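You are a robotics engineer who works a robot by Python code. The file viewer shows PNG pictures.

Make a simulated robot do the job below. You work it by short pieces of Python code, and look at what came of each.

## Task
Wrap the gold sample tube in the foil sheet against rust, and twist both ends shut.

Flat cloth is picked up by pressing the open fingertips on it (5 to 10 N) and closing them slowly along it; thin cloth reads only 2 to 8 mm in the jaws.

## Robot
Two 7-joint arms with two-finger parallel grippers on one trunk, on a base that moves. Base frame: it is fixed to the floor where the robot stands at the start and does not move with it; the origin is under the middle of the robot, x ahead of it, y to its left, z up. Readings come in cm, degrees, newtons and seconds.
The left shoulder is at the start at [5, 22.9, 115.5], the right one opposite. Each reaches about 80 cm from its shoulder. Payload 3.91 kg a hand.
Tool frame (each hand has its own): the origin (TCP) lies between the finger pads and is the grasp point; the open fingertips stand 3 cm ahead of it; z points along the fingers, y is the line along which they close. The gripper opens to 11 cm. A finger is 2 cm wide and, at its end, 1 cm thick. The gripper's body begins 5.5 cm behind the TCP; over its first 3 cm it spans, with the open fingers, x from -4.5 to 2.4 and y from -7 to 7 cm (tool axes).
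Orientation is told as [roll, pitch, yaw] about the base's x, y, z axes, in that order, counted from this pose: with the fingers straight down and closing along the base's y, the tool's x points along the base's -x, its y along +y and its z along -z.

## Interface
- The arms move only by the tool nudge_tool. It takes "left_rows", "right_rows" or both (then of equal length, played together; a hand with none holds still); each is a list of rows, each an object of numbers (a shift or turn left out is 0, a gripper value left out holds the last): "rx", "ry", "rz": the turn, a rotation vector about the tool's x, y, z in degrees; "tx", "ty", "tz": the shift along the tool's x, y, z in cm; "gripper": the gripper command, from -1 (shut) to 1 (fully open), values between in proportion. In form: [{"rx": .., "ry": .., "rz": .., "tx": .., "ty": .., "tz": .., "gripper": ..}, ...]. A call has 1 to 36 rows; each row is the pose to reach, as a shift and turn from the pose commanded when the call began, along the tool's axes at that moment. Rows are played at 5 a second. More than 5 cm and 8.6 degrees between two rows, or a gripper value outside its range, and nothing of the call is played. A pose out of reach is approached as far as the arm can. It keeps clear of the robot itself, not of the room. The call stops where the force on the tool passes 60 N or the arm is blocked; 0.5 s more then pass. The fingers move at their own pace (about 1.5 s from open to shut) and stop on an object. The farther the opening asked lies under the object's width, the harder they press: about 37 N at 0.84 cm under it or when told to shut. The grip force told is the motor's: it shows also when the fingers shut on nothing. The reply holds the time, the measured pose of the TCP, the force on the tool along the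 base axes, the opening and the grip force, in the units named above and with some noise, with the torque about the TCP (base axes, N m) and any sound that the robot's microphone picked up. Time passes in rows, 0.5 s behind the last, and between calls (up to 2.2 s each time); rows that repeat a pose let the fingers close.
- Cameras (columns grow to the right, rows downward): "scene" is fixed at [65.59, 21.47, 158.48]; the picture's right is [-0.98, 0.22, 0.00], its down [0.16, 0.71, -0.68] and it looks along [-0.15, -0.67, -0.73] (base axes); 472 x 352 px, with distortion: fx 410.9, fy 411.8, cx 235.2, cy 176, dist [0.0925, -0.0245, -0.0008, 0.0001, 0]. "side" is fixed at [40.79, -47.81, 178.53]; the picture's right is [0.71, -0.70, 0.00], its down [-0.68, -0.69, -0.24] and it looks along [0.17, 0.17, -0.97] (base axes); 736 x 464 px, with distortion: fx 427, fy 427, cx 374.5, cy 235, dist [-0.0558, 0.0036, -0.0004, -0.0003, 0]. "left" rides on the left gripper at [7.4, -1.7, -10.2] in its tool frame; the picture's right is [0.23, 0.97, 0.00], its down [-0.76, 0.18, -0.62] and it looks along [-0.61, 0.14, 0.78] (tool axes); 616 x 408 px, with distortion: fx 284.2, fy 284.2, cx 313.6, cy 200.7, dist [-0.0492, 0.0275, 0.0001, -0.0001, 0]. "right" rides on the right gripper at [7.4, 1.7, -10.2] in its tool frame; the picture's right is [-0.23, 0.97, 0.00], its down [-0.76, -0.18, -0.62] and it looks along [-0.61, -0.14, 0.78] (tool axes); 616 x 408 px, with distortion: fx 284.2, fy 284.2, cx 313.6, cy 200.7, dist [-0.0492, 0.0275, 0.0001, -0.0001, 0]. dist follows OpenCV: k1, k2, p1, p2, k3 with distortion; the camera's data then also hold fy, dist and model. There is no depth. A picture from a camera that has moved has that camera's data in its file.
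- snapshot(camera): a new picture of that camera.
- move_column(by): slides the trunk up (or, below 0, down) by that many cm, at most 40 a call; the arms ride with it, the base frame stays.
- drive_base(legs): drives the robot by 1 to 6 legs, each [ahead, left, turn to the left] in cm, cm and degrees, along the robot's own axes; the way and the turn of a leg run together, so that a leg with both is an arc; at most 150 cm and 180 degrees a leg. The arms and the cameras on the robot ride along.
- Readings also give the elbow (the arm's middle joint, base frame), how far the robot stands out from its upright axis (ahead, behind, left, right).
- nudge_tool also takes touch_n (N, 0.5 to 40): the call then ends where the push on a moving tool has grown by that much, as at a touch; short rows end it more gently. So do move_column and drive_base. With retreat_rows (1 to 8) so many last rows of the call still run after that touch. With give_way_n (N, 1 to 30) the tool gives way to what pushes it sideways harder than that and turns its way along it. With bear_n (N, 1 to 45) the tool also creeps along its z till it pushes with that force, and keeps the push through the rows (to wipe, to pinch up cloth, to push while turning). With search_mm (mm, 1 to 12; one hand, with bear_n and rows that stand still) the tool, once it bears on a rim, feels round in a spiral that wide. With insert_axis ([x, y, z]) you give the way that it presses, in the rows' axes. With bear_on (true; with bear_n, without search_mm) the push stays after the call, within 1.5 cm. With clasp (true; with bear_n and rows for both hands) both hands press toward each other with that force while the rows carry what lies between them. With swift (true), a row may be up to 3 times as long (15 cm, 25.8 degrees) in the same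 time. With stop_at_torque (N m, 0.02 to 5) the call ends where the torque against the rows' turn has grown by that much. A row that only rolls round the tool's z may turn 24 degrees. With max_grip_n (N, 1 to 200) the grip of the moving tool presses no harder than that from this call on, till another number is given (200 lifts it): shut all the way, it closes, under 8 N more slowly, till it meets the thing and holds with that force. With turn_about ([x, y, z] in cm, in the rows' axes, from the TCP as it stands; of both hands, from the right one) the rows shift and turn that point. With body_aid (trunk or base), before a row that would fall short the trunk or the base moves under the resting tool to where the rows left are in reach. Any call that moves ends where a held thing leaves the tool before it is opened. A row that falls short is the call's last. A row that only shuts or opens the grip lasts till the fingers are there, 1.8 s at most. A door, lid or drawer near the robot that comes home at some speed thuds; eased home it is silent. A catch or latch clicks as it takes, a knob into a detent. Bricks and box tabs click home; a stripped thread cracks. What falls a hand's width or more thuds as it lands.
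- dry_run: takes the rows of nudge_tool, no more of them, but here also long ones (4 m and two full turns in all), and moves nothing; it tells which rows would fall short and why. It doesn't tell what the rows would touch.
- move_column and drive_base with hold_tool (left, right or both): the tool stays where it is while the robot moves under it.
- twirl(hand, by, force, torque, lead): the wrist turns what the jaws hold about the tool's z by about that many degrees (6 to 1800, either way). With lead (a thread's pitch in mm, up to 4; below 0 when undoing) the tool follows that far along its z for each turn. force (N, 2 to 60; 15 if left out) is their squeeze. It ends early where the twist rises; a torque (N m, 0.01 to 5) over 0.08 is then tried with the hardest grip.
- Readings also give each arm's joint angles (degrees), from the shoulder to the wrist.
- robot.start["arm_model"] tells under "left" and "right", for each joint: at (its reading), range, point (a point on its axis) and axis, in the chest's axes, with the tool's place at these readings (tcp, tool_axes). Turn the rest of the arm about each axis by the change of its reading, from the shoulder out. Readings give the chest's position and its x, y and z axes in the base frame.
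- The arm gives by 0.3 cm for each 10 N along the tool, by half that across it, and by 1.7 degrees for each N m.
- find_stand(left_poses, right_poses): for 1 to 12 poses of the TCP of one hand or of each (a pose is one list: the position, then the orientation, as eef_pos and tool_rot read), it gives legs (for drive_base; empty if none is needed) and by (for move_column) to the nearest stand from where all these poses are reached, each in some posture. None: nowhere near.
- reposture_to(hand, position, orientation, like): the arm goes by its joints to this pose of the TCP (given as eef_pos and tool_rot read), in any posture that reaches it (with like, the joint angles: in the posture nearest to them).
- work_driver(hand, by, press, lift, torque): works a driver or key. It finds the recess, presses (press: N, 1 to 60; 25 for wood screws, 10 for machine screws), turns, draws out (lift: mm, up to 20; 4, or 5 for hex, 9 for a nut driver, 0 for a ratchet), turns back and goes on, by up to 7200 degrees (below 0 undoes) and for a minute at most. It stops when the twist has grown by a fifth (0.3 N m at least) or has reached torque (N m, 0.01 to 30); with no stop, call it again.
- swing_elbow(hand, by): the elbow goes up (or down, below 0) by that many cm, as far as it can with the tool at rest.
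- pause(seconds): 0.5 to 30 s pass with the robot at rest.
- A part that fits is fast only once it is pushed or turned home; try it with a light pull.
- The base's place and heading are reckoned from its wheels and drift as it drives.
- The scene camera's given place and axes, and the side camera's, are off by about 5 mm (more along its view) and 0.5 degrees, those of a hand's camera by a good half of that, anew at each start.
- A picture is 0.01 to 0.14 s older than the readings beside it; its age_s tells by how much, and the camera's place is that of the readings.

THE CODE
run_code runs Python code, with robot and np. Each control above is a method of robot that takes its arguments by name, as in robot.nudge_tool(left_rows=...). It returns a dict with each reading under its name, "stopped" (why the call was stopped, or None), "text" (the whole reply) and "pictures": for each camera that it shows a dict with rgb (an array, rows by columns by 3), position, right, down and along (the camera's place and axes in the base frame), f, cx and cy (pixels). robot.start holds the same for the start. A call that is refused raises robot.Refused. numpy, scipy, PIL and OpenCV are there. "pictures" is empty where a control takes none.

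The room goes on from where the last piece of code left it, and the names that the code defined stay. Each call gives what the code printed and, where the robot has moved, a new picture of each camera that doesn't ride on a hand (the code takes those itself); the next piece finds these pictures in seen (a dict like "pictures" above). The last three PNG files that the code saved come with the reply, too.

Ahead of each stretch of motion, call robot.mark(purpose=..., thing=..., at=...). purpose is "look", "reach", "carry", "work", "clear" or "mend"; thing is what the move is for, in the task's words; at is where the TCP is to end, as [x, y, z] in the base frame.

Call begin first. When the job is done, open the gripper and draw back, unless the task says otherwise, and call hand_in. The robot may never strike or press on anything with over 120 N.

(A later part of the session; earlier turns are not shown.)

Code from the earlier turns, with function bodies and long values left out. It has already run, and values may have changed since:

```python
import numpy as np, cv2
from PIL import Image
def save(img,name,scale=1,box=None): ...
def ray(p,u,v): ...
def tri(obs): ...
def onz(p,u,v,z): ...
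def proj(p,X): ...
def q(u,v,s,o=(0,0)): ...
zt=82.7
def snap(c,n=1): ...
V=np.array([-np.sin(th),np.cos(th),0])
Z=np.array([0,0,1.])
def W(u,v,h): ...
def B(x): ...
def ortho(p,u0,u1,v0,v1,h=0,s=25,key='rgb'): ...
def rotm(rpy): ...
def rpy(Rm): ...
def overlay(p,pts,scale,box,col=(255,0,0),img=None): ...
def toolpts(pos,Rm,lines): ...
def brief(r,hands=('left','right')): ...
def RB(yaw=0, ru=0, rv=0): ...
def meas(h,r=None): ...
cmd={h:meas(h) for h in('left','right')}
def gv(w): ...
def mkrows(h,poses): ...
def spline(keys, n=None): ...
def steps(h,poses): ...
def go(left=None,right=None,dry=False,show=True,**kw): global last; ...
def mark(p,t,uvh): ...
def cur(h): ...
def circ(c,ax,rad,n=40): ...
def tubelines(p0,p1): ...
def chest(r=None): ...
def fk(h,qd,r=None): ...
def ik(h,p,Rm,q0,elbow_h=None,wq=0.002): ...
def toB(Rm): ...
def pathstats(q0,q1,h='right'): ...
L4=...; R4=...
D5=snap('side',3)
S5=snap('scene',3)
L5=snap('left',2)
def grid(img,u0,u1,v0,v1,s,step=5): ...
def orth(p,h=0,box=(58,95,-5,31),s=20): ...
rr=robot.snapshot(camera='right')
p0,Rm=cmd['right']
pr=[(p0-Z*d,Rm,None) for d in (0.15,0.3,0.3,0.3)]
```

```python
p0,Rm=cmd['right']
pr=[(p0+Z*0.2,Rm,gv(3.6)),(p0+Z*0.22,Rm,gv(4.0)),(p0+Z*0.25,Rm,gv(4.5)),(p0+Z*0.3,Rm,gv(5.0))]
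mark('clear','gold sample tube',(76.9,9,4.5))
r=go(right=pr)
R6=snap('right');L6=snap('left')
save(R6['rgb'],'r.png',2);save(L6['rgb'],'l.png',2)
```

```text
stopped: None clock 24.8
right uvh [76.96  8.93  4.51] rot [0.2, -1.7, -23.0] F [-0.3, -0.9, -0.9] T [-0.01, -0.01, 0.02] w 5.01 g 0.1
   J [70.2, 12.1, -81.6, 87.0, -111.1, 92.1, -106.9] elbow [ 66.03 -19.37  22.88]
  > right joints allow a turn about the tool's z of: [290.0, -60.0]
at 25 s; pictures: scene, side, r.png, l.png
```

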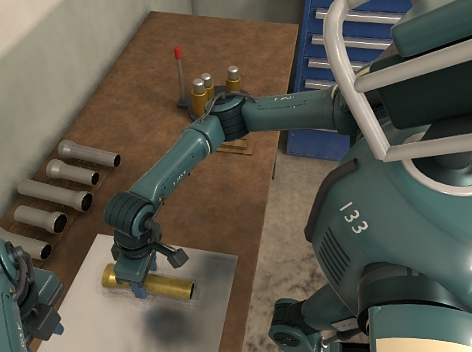

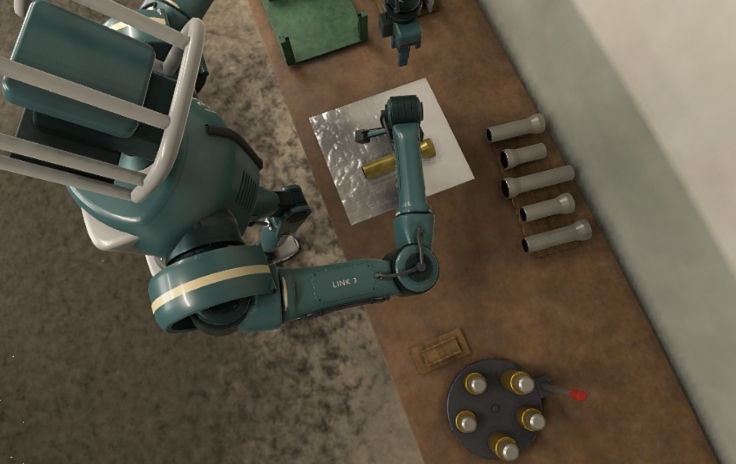

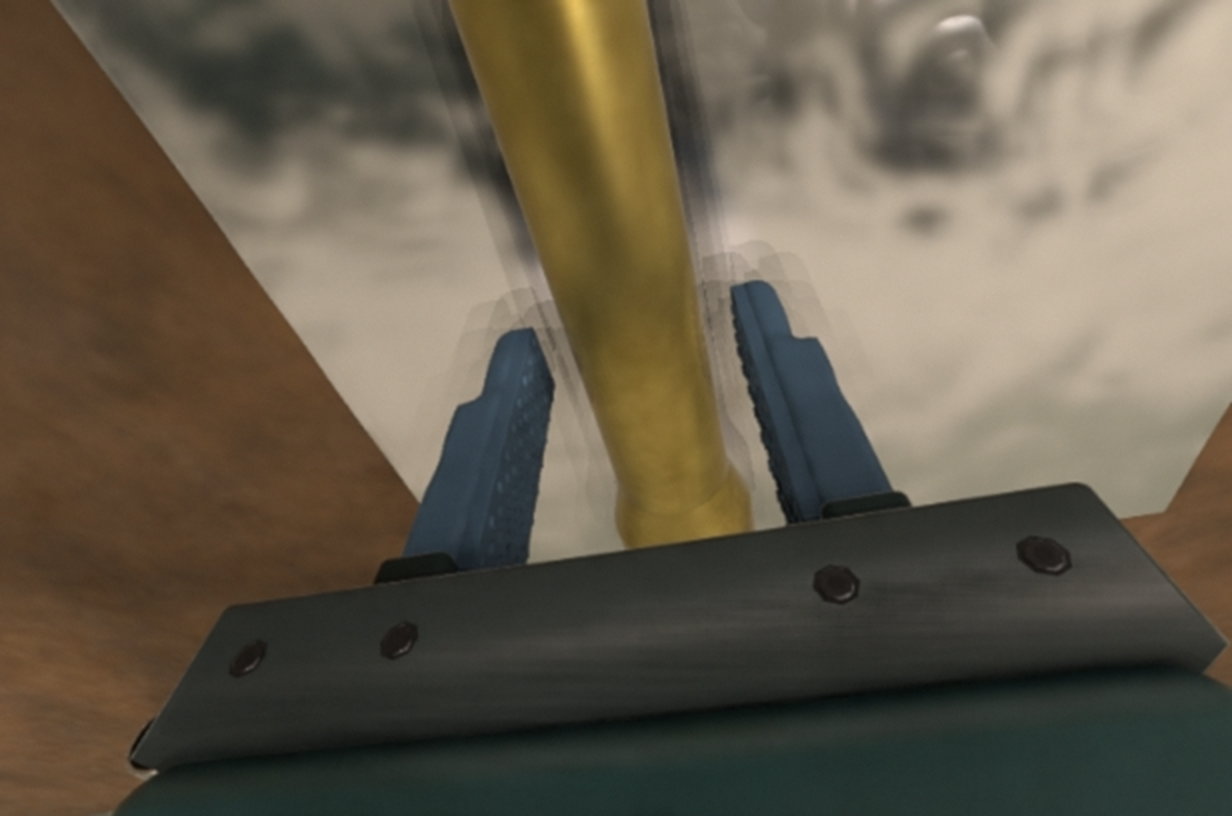

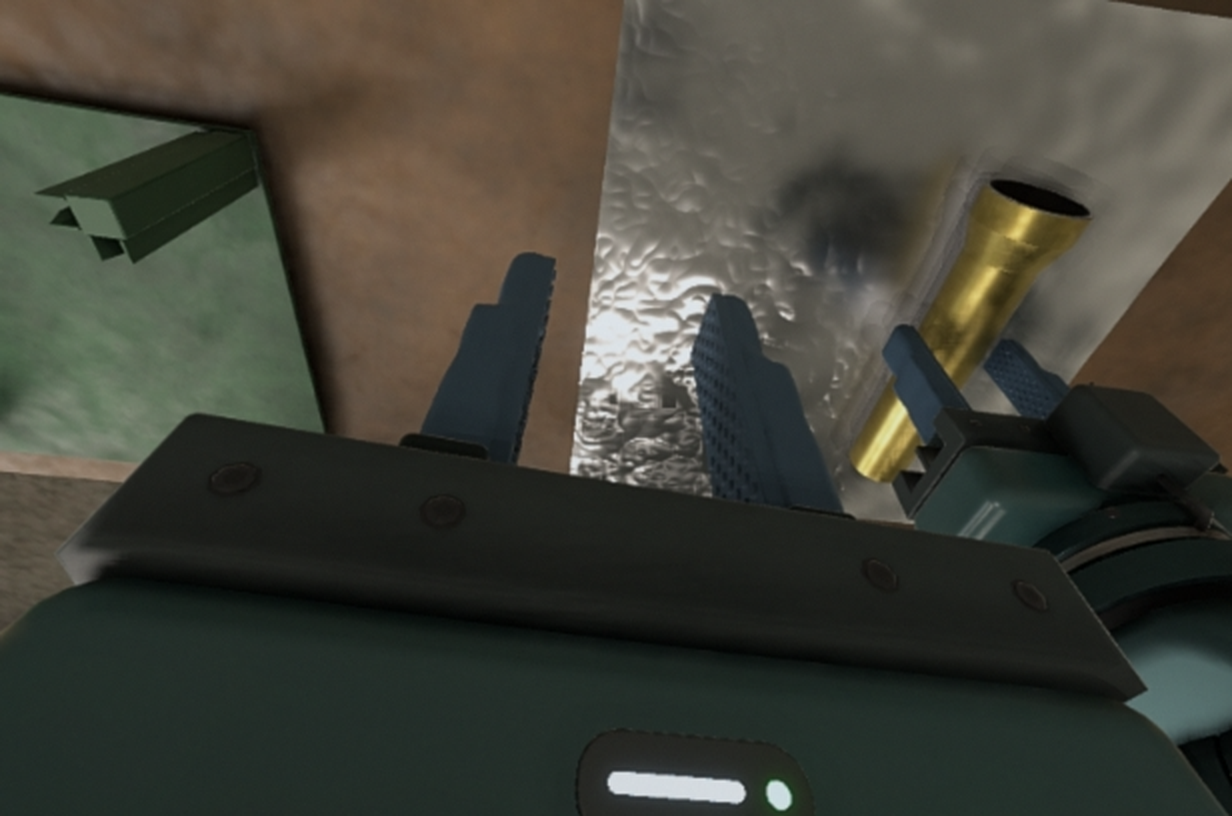

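```python
cr=cur('right');cl=cur('left')
print(np.array(cr),np.array(cl))
cl=list(cl);cl[3]=cl[3]%360
pr=spline([(0,*cr,5),(3,76.7,9.1,8.8,0,0,-1.2,None),(5,75,11.5,10.2,0,0,-0.8,None),(11,69.9,23.5,7.5,0,0,0,None),(15,69.7,25.05,4.2,0,0,0,4.5)])
pl=spline([(0,*cl,4.0),(11,83.7,25.3,7.0,180,0,0,4.5),(15,83.7,25.05,4.2,180,0,0,4.5)])
d=go(pl,pr,dry=True)
if 'every row is in reach' in d['text']:
    mark('reach','foil sheet',(69.7,25.05,3.2))
    r=go(pl,pr)
    R7=snap('right');L7=snap('left')
    save(R7['rgb'],'r.png',2);save(L7['rgb'],'l.png',2)
```

```text
[76.89  8.98  4.5  -0.    0.2  -1.7 ] [  83.7   27.5   16.5 -180.     0.     0. ]
{'left': (np.float64(1.01), np.float64(0.0)), 'right': (np.float64(2.76), np.float64(0.2))}
every row is in reach
stopped: None clock 28.4
left uvh [83.35 25.04  4.49] rot [0.0, -0.2, 152.5] F [-0.2, -0.6, -0.1] T [0.03, 0.01, -0.05] w 4.45 g 0.0
   J [90.2, 32.5, -107.7, 84.1, -87.9, 72.8, 46.4] elbow [63.78 46.2  32.36]
right uvh [69.87 25.02  3.95] rot [-0.3, 0.1, -23.1] F [-0.7, -0.2, -0.1] T [0.02, 0.01, 0.01] w 4.59 g 0.1
   J [69.9, -15.8, -85.9, 68.1, -111.5, 91.7, -96.7] elbow [64.29 -4.61 23.29]
  > left joints allow a turn about the tool's z of: [210.0, -120.0]
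  > right joints allow a turn about the tool's z of: [190.0, -70.0]
at 28 s; pictures: scene, side, r.png, l.png
```

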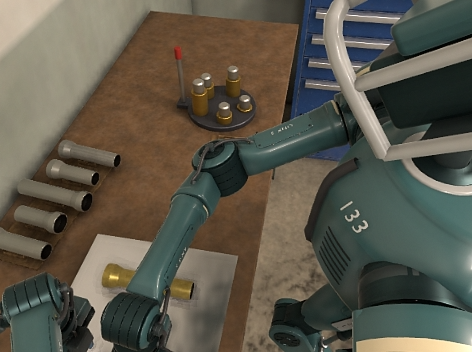

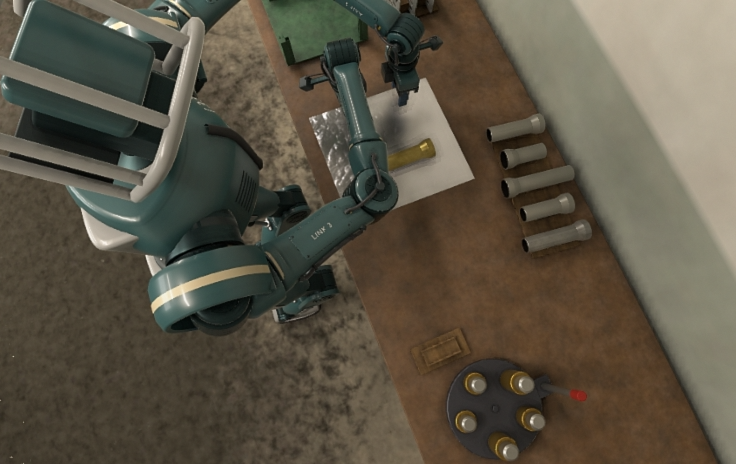

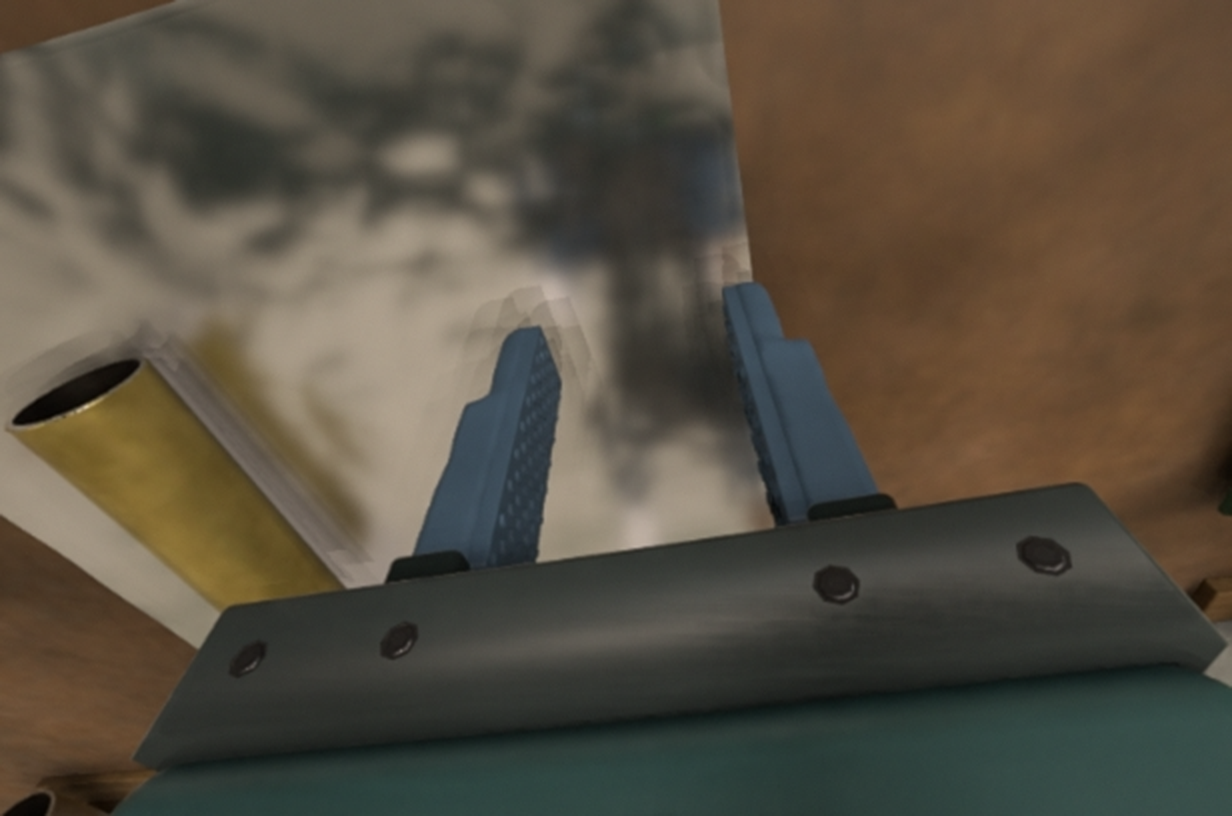

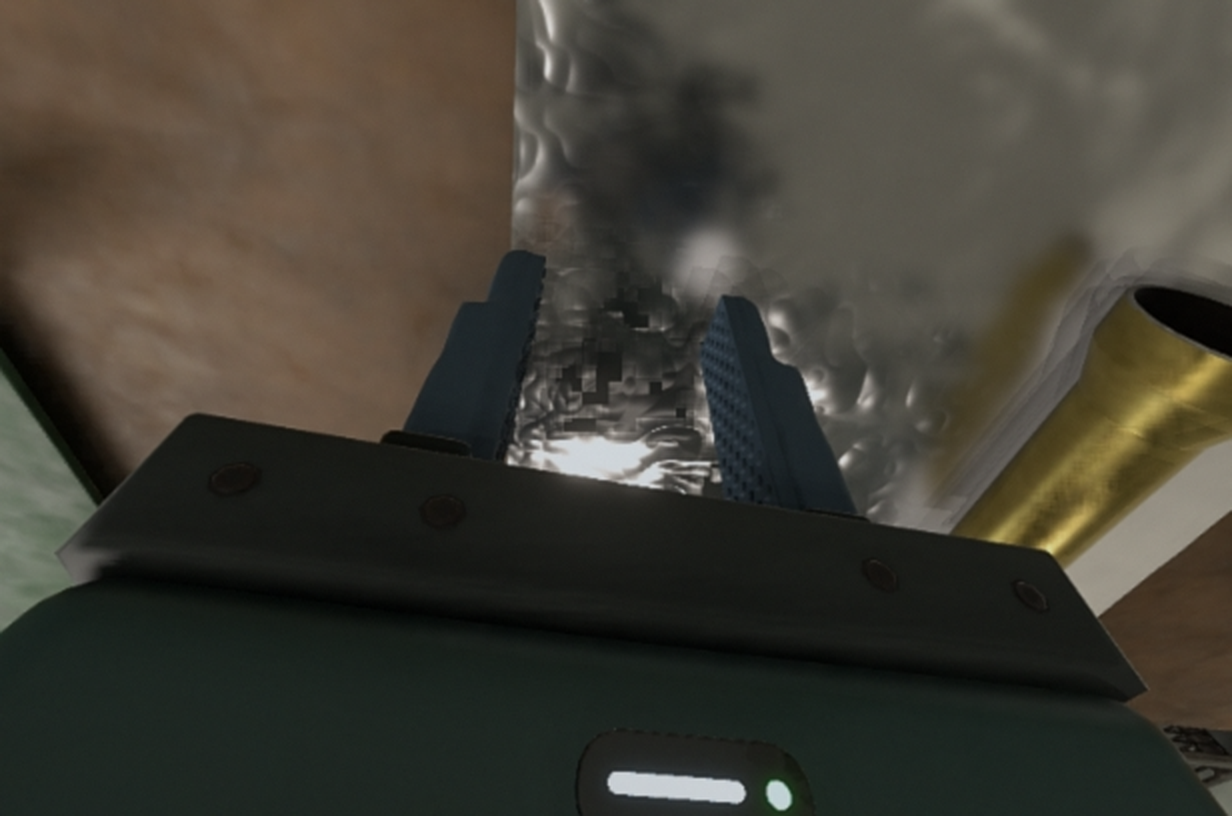

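```python
print([B(onz(R7,*q(*uv,2),zt+0.2))[:2] for uv in [(718,0),(752,275)]],[B(onz(L7,*q(*uv,2),zt+0.2))[:2] for uv in [(518,0),(511,248)]])
def sync():
    for h in('left','right'): cmd[h]=meas(h)
sync()
cr=cur('right');cl=list(cur('left'));cl[3]%=360
pr=spline([(0,*cr,None),(3,69.8,24.8,3.5,0,0,0,None)],8)
pl=spline([(0,*cl,None),(3,83.6,24.8,3.5,180,0,0,None)],8)
mark('reach','foil sheet',(69.8,24.8,3.1))
r=go(pl,pr,bear_n=7)
R7=snap('right');L7=snap('left')
save(R7['rgb'],'r.png',2);save(L7['rgb'],'l.png',2)
```

```text
[array([63.55, 28.5 ]), array([69.85, 28.53])] [array([89.79, 28.33]), array([84.15, 28.34])]
stopped: None clock 30.2
left uvh [83.65 24.79  2.44] rot [-0.1, 0.2, 157.0] F [-0.5, 1.7, 6.1] T [-0.04, 0.05, -0.03] w 4.45 g 0.2
   J [87.8, 31.2, -108.2, 82.0, -89.2, 70.6, 50.6] elbow [64.07 45.27 31.39]
right uvh [69.67 24.89  2.48] rot [-0.1, -0.4, -22.7] F [0.6, -1.6, 6.9] T [-0.05, 0.03, 0.03] w 4.32 g 0.8
   J [68.5, -15.2, -87.5, 68.1, -112.6, 89.7, -97.1] elbow [64.3  -4.57 22.02]
  > left joints allow a turn about the tool's z of: [220.0, -120.0]
  > right joints allow a turn about the tool's z of: [200.0, -70.0]
at 30 s; pictures: scene, side, r.png, l.png
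```

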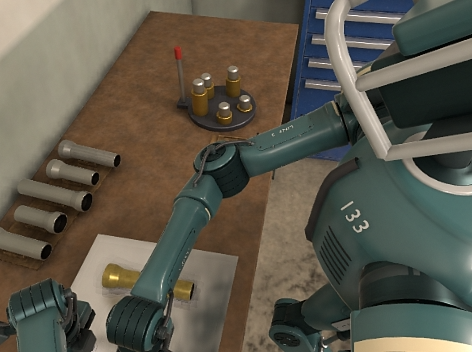

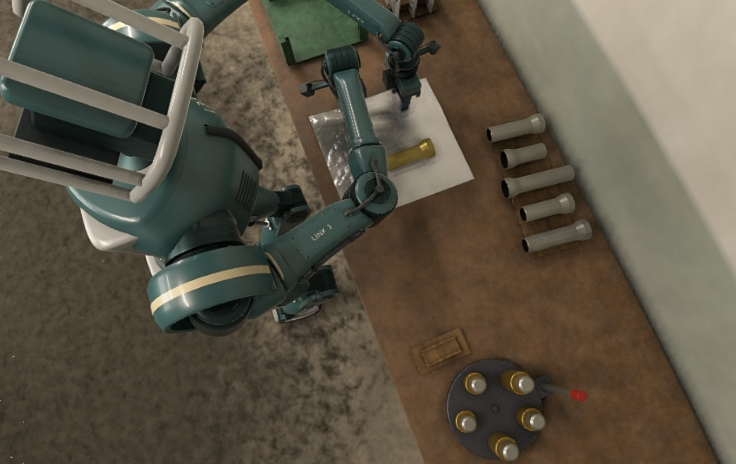

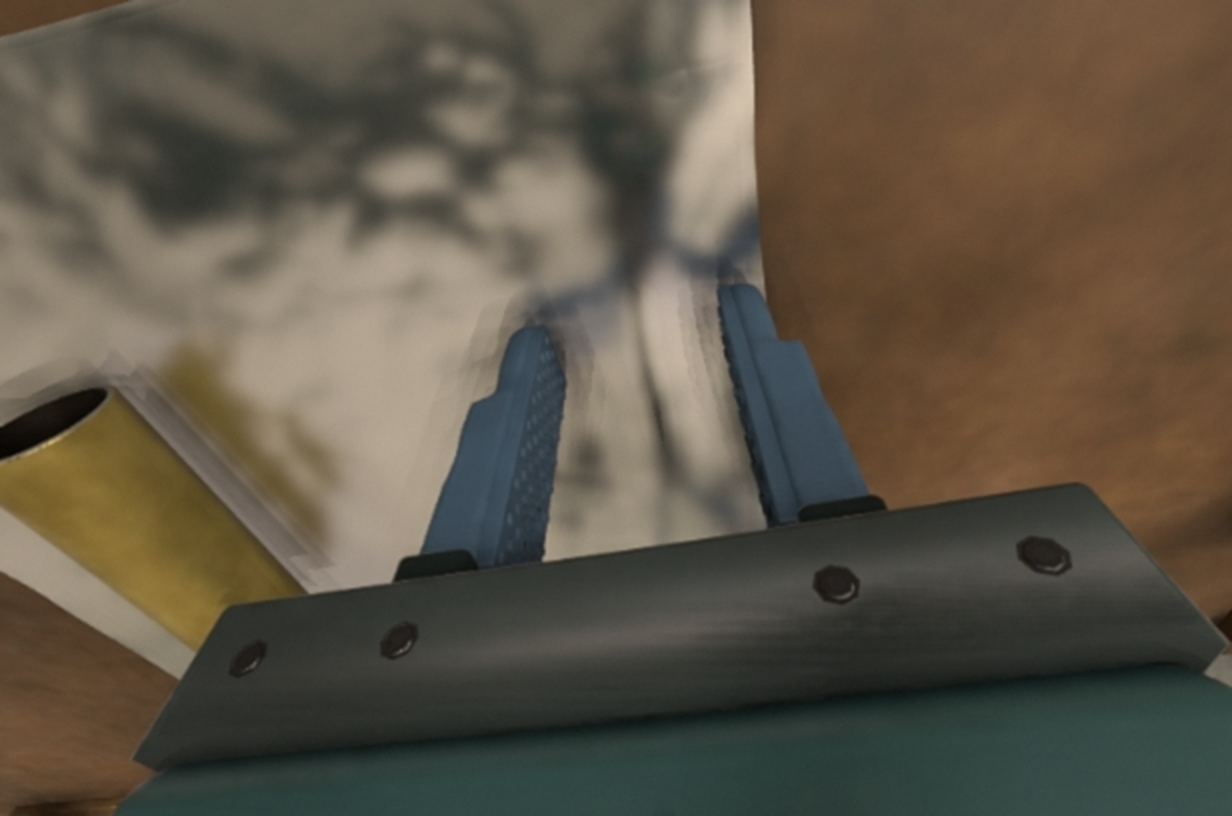

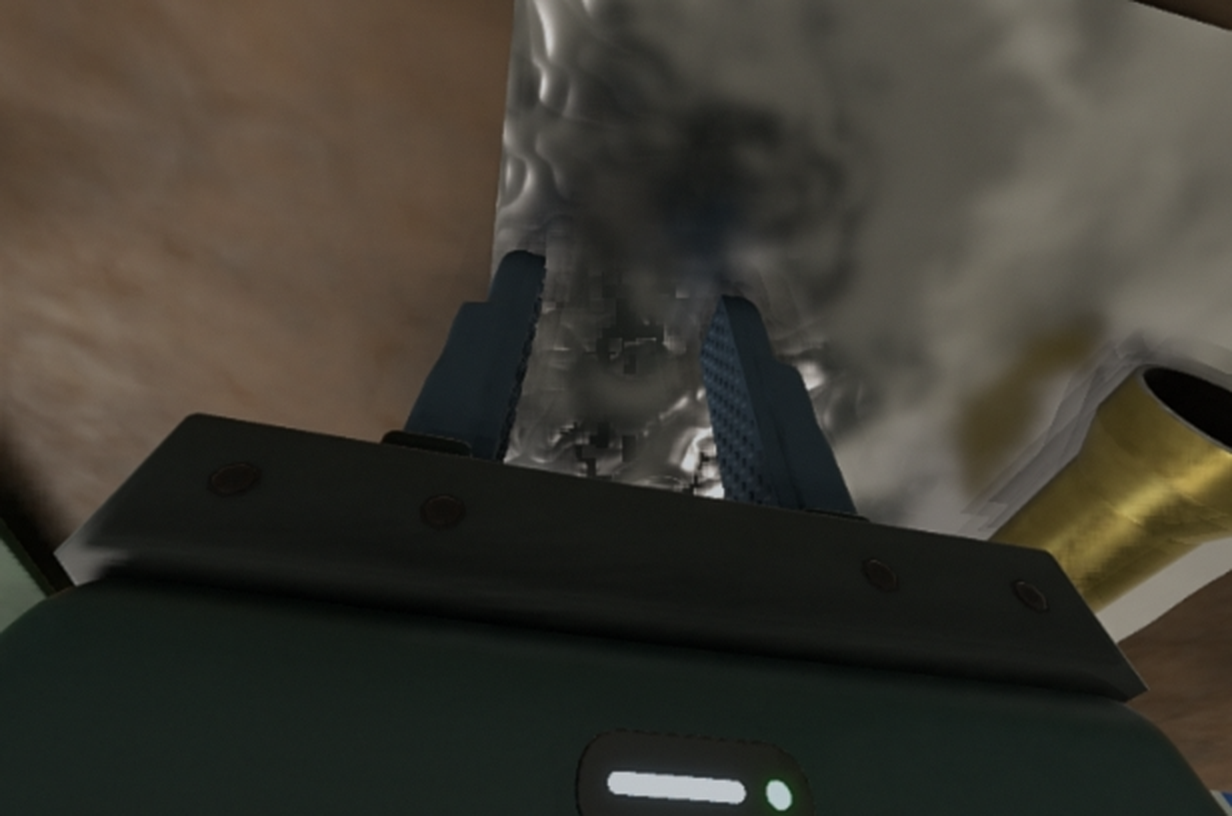

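```python
sync()
def pinch(h,n=11,w0=4.45):
    p0,Rm=cmd[h];out=[]
    for i in range(1,n+1):
        w=w0*(1-i/n);out.append((p0-V*min((w0-w)/2,2.0),Rm,gv(w)))
    return out+[out[-1]]*2
mark('work','foil sheet',(69.7,22.8,2.5))
r=go(pinch('left'),pinch('right'),bear_n=7,max_grip_n=25)
R8=snap('right');L8=snap('left')
save(R8['rgb'],'r.png',2);save(L8['rgb'],'l.png',2)
```

```text
stopped: None clock 33.2
left uvh [83.56 22.86  2.4 ] rot [-0.1, 0.4, 157.2] F [-0.8, 0.5, 5.7] T [0.0, 0.06, 0.02] w 0.14 g 22.5
   J [87.6, 28.6, -107.8, 81.3, -89.6, 70.8, 53.0] elbow [64.45 44.33 30.98]
right uvh [69.84 22.79  2.48] rot [0.6, -0.4, -22.9] F [3.2, 1.3, 8.3] T [-0.02, -0.04, 0.03] w 0.2 g 22.7
   J [68.5, -10.7, -87.4, 73.9, -112.4, 89.7, -95.7] elbow [64.58 -6.89 21.94]
  > left joints allow a turn about the tool's z of: [220.0, -120.0]
  > right joints allow a turn about the tool's z of: [240.0, -80.0]
at 33 s; pictures: scene, side, r.png, l.png
```

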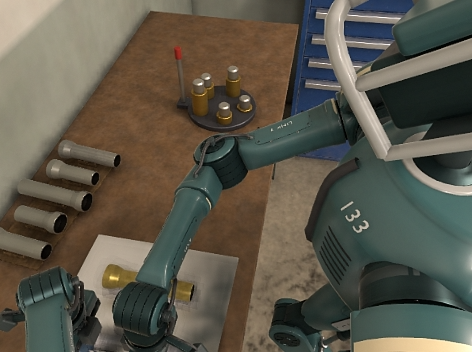

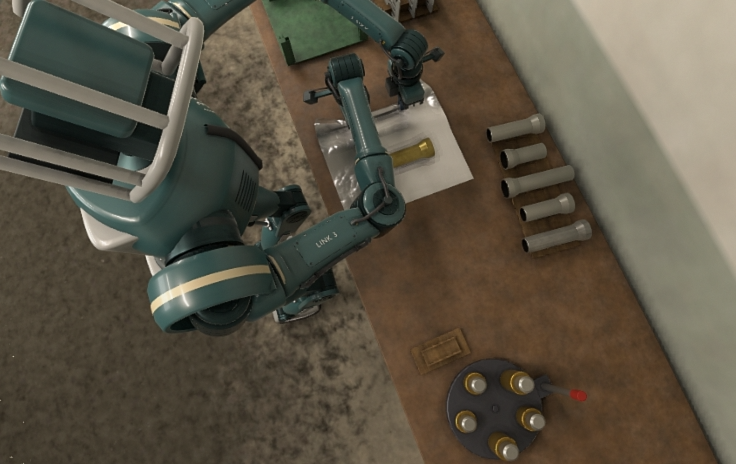

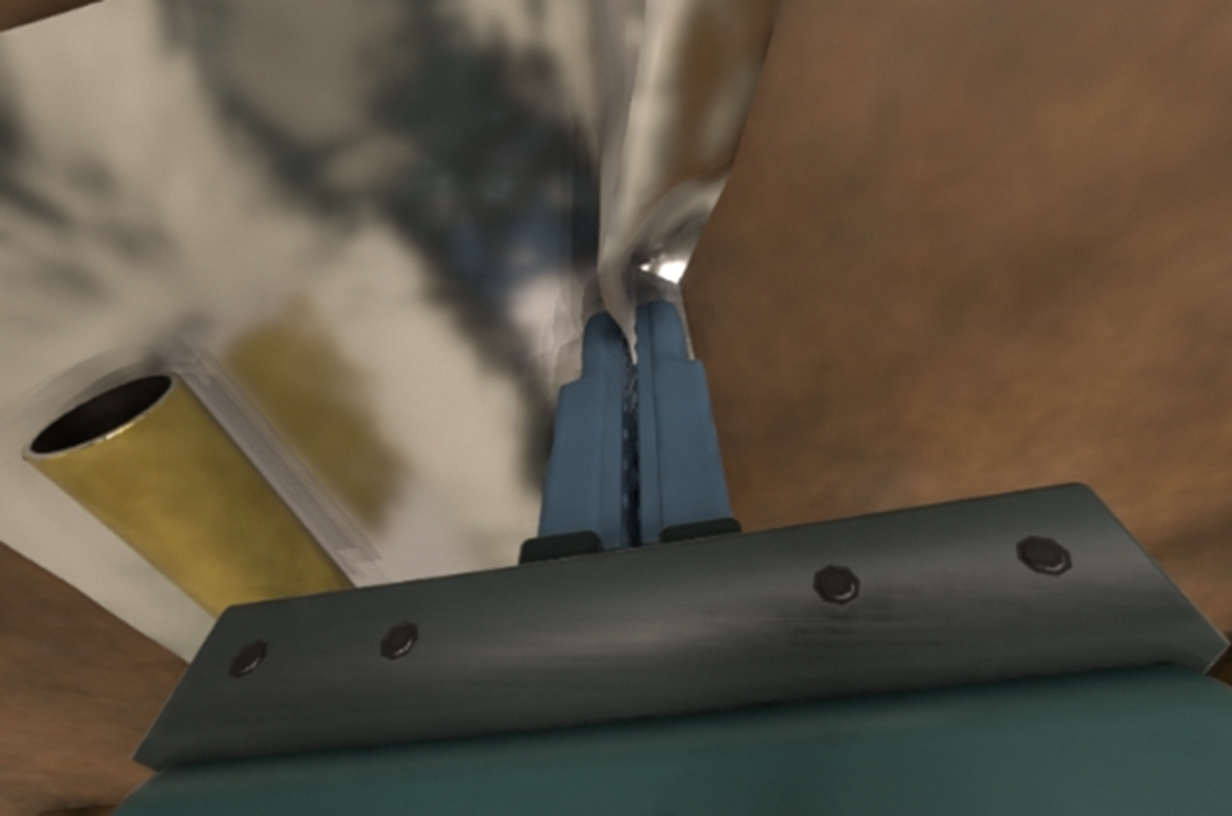

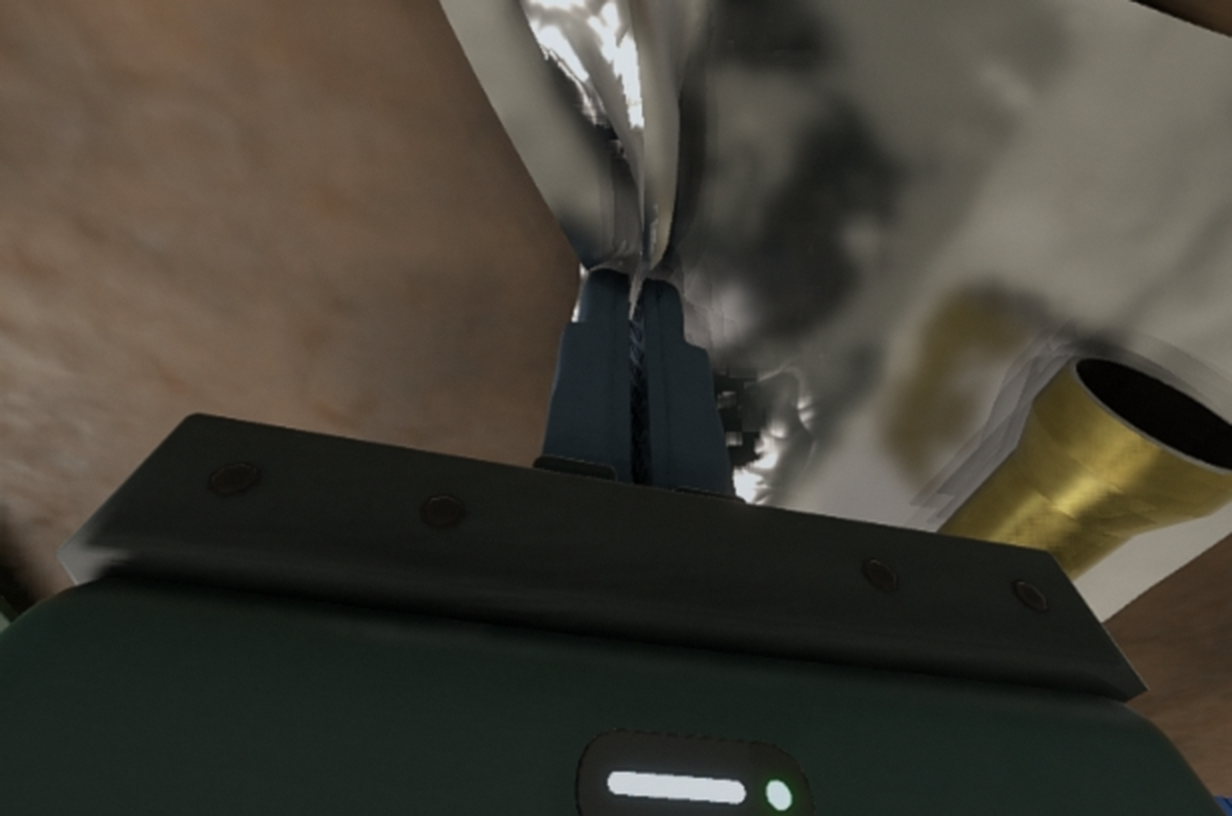

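```python
print('tube ends',B(onz(R8,*q(100,414,2),zt+1.6)),B(onz(L8,*q(1165,412,2),zt+2.1)),'before',B(onz(R7,*q(35,425,2),zt+1.6)))
sync()
cr=cur('right');cl=list(cur('left'));cl[3]%=360
def arc(c,u,yaw,pts):
    return spline([(0,*c,None)]+[(n,u,v,h+2.5,yaw,ru,0,None) for n,v,h,ru in pts])
pts=[(4,21.6,3.8,0),(8,18,8.5,0),(11,13.8,10.8,0),(14,10.5,11.3,0)]
pl=arc(cl,83.55,180,pts);pr=arc(cr,69.85,0,pts)
d=go(pl,pr,dry=True)
if 'every row is in reach' in d['text']:
    mark('work','foil sheet',(69.85,10.5,13.8))
    r=go(pl,pr)
    R9=snap('right');L9=snap('left')
    save(R9['rgb'],'r.png',2);save(L9['rgb'],'l.png',2)
```

```text
tube ends [68.17  9.51  1.6 ] [85.34  9.73  2.1 ] before [68.21  9.08  1.6 ]
{'left': (np.float64(1.72), np.float64(0.16)), 'right': (np.float64(1.72), np.float64(0.26))}
every row is in reach
stopped: None clock 36.5
left uvh [83.64 10.39 13.64] rot [-0.2, -0.2, 157.2] F [-1.6, 0.9, -0.2] T [0.01, -0.02, -0.01] w 0.14 g 21.6
   J [96.6, 11.7, -100.2, 73.7, -81.2, 83.6, 60.7] elbow [67.48 35.51 35.77]
right uvh [69.79 10.56 13.49] rot [-0.5, 0.2, -22.9] F [1.8, -0.5, 0.3] T [-0.08, -0.05, 0.01] w 0.2 g 22.4
   J [82.1, 11.5, -82.0, 101.4, -96.2, 98.2, -90.8] elbow [ 67.5  -18.91  28.88]
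  > left joints allow a turn about the tool's z of: [230.0, -110.0]
  > right joints allow a turn about the tool's z of: [260.0, -80.0]
at 37 s; pictures: scene, side, r.png, l.png
```

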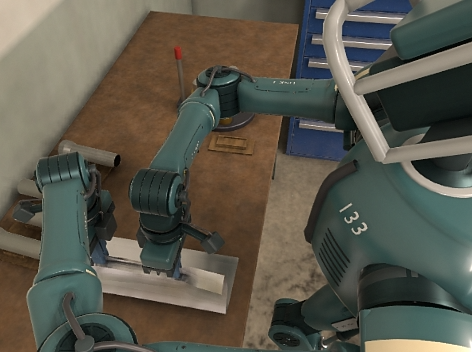

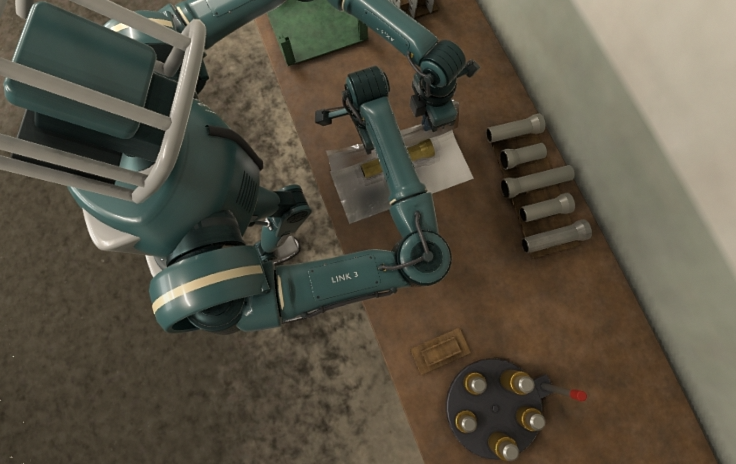

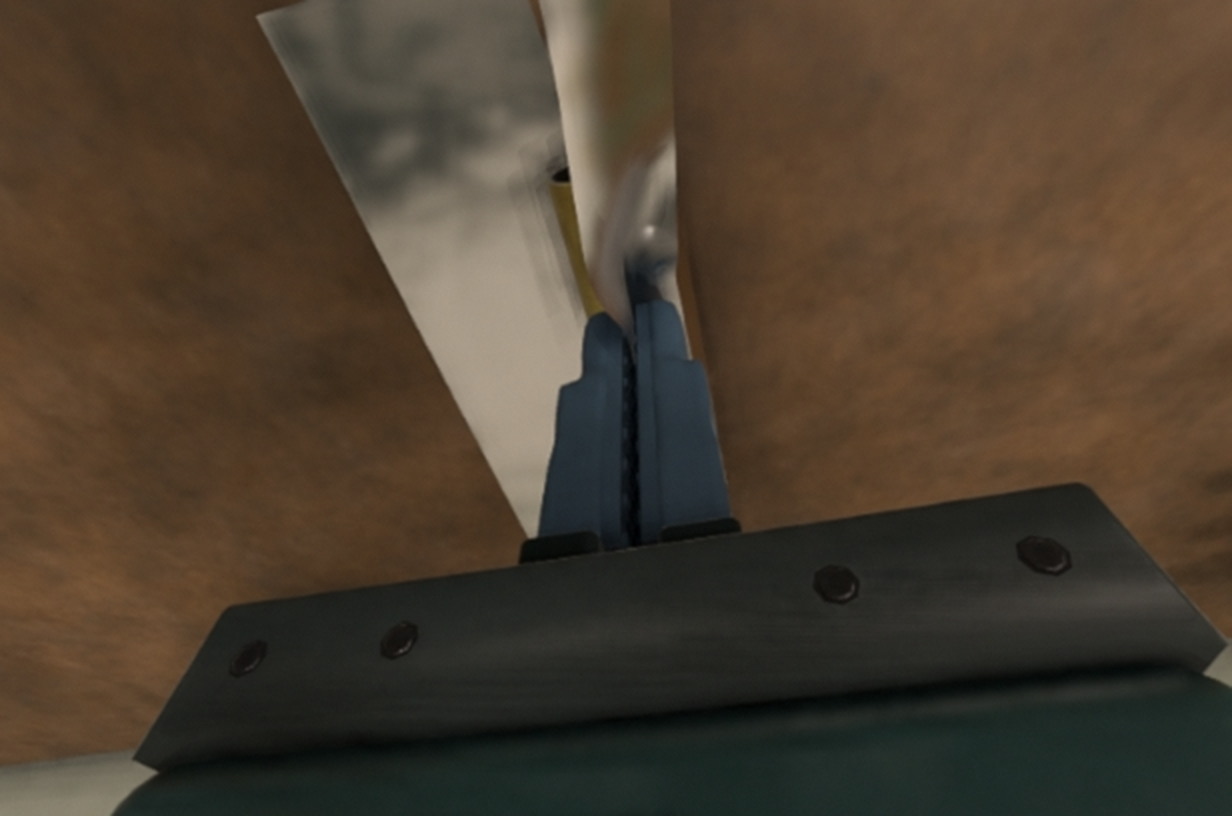

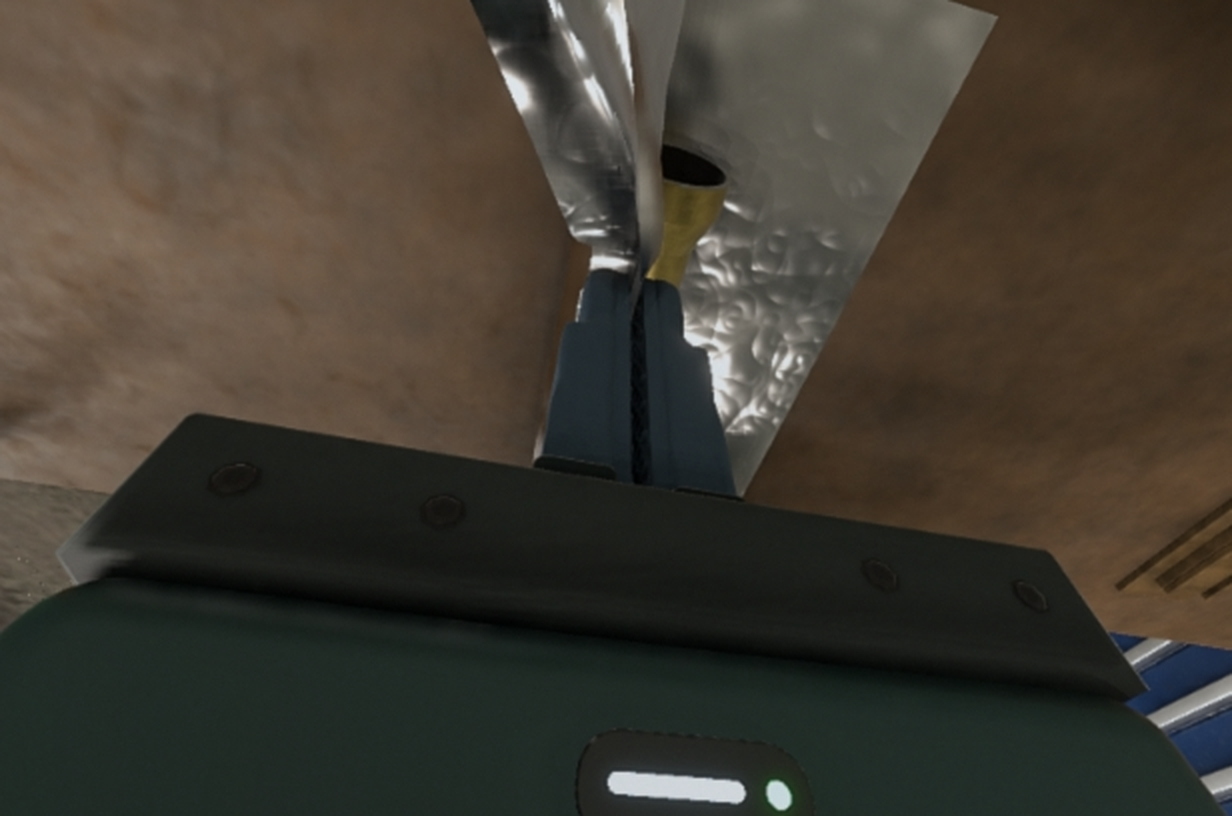

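```python
zb=zt-0.45
print('socket',B(onz(L9,*q(683,164,2),zb+2.6)),'corners',B(onz(L9,*q(997,16,2),zb+.2)),B(onz(R9,*q(257,15,2),zb+.2)))
def fixed(name='f.png',n=2,sb=(60,200,260,352),db=(300,80,500,240)):
    global Sx,Dx
    Sx=snap('scene',n);Dx=snap('side',n)
    a=Image.fromarray(Sx['rgb']).crop(sb);b=Image.fromarray(Dx['rgb']).crop(db)
    a=a.resize((800,int(800*a.height/a.width)),Image.LANCZOS);b=b.resize((800,int(800*b.height/b.width)),Image.LANCZOS)
    im=Image.new('RGB',(1600,max(a.height,b.height)));im.paste(a,(0,0));im.paste(b,(800,0));im.save(name)
fixed()
Image.fromarray(orth(Dx,2,s=25)).save('o.png')
```

```text
socket [85.39  8.95  2.15] corners [92.3  -0.86 -0.25] [60.7  -1.04 -0.25]
at 37 s; pictures: f.png, o.png
```

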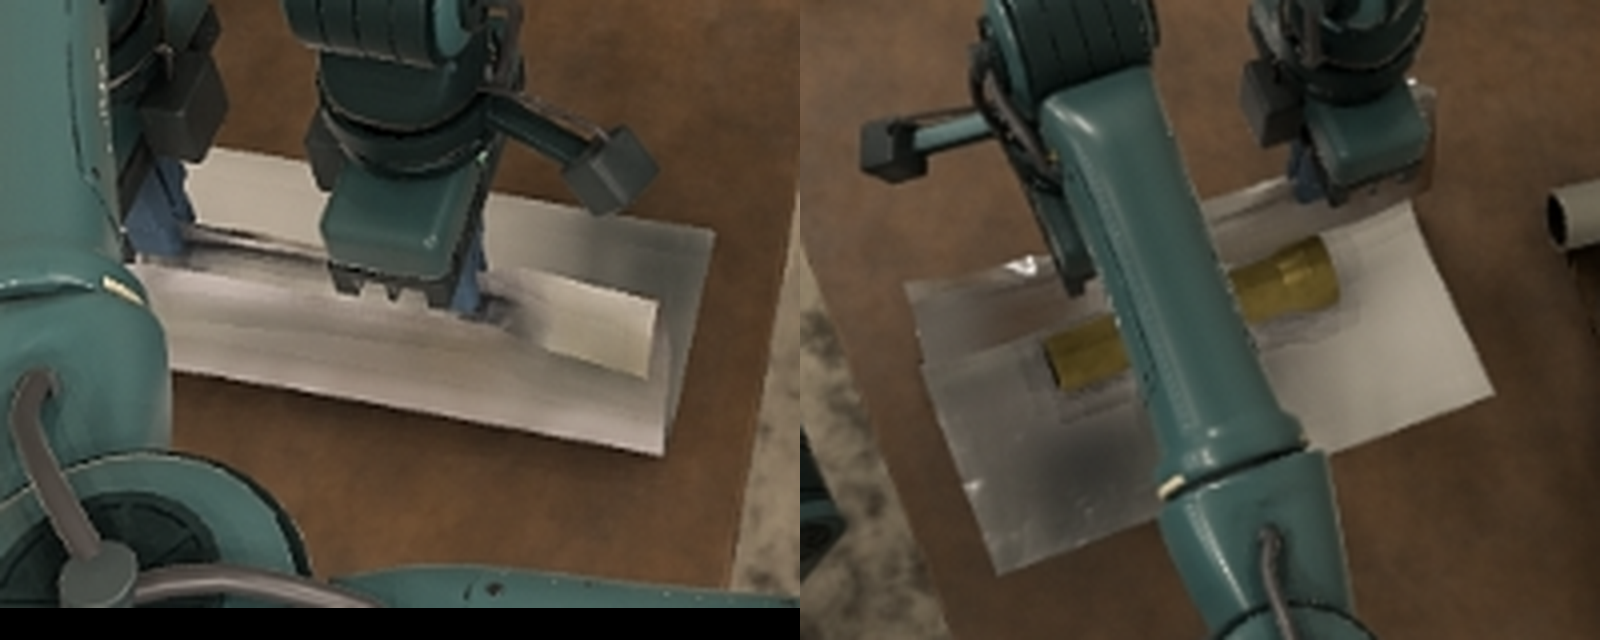

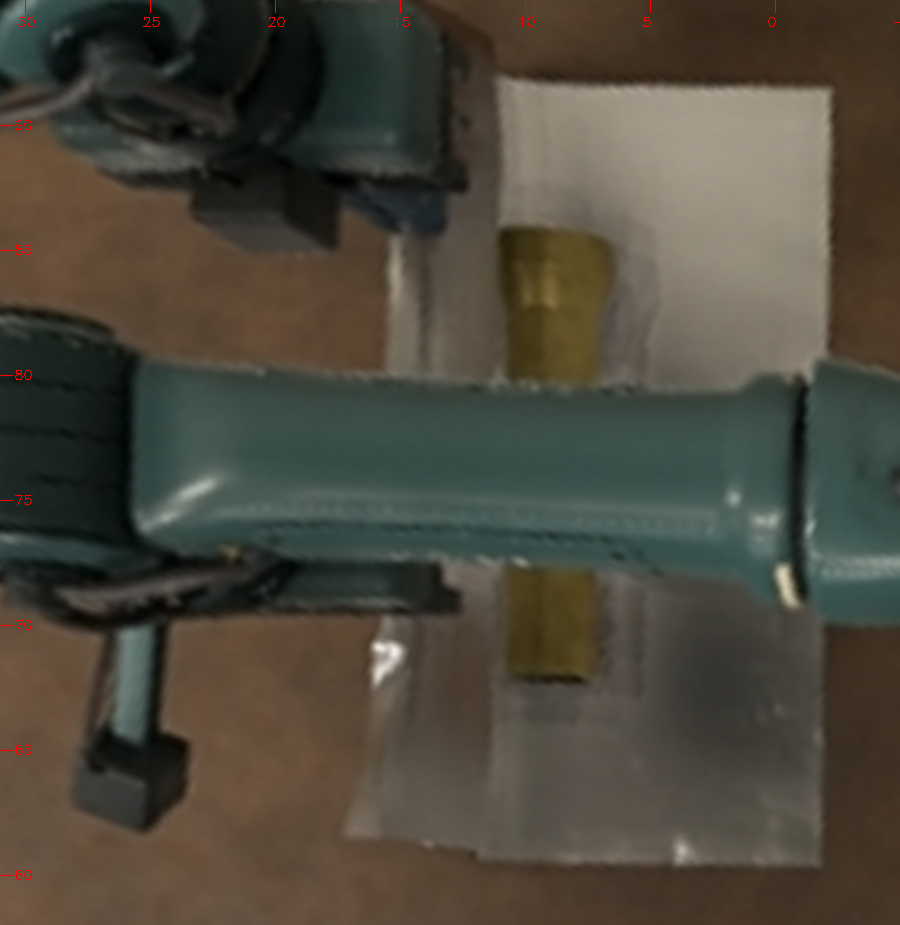

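```python
sync()
cr=cur('right');cl=list(cur('left'));cl[3]%=360
pts=[(3,7.4,10.4,0),(6,4.6,7.8,0),(9,3.7,4.8,0),(12,4.0,2.3,0),(15,4.4,0.6,0)]
pl=arc(cl,83.5,180,pts);pr=arc(cr,69.9,0,pts)
d=go(pl,pr,dry=True)
if 'every row is in reach' in d['text']:
    mark('work','foil sheet',(69.9,4.4,3.1))
    r=go(pl,pr)
    R9=snap('right');L9=snap('left')
    save(R9['rgb'],'r.png',2);save(L9['rgb'],'l.png',2);fixed()
```

```text
{'left': (np.float64(1.41), np.float64(0.14)), 'right': (np.float64(1.42), np.float64(0.26))}
every row is in reach
stopped: None clock 40.0
left uvh [83.27  4.44  2.93] rot [0.4, -0.1, 156.6] F [0.0, -1.1, 1.0] T [0.02, 0.03, 0.02] w 0.14 g 22.7
   J [86.0, -0.3, -105.8, 60.9, -85.5, 73.9, 60.5] elbow [67.56 28.79 29.93]
right uvh [70.04  4.49  3.01] rot [0.1, -0.2, -22.9] F [0.7, -0.7, -0.4] T [0.01, 0.0, -0.01] w 0.2 g 22.1
   J [71.8, 23.2, -89.7, 106.5, -108.1, 88.1, -96.3] elbow [ 64.75 -25.17  23.6 ]
  > left joints allow a turn about the tool's z of: [230.0, -110.0]
  > right joints allow a turn about the tool's z of: [280.0, -80.0]
at 40 s; pictures: scene, side, r.png, l.png, f.png
```

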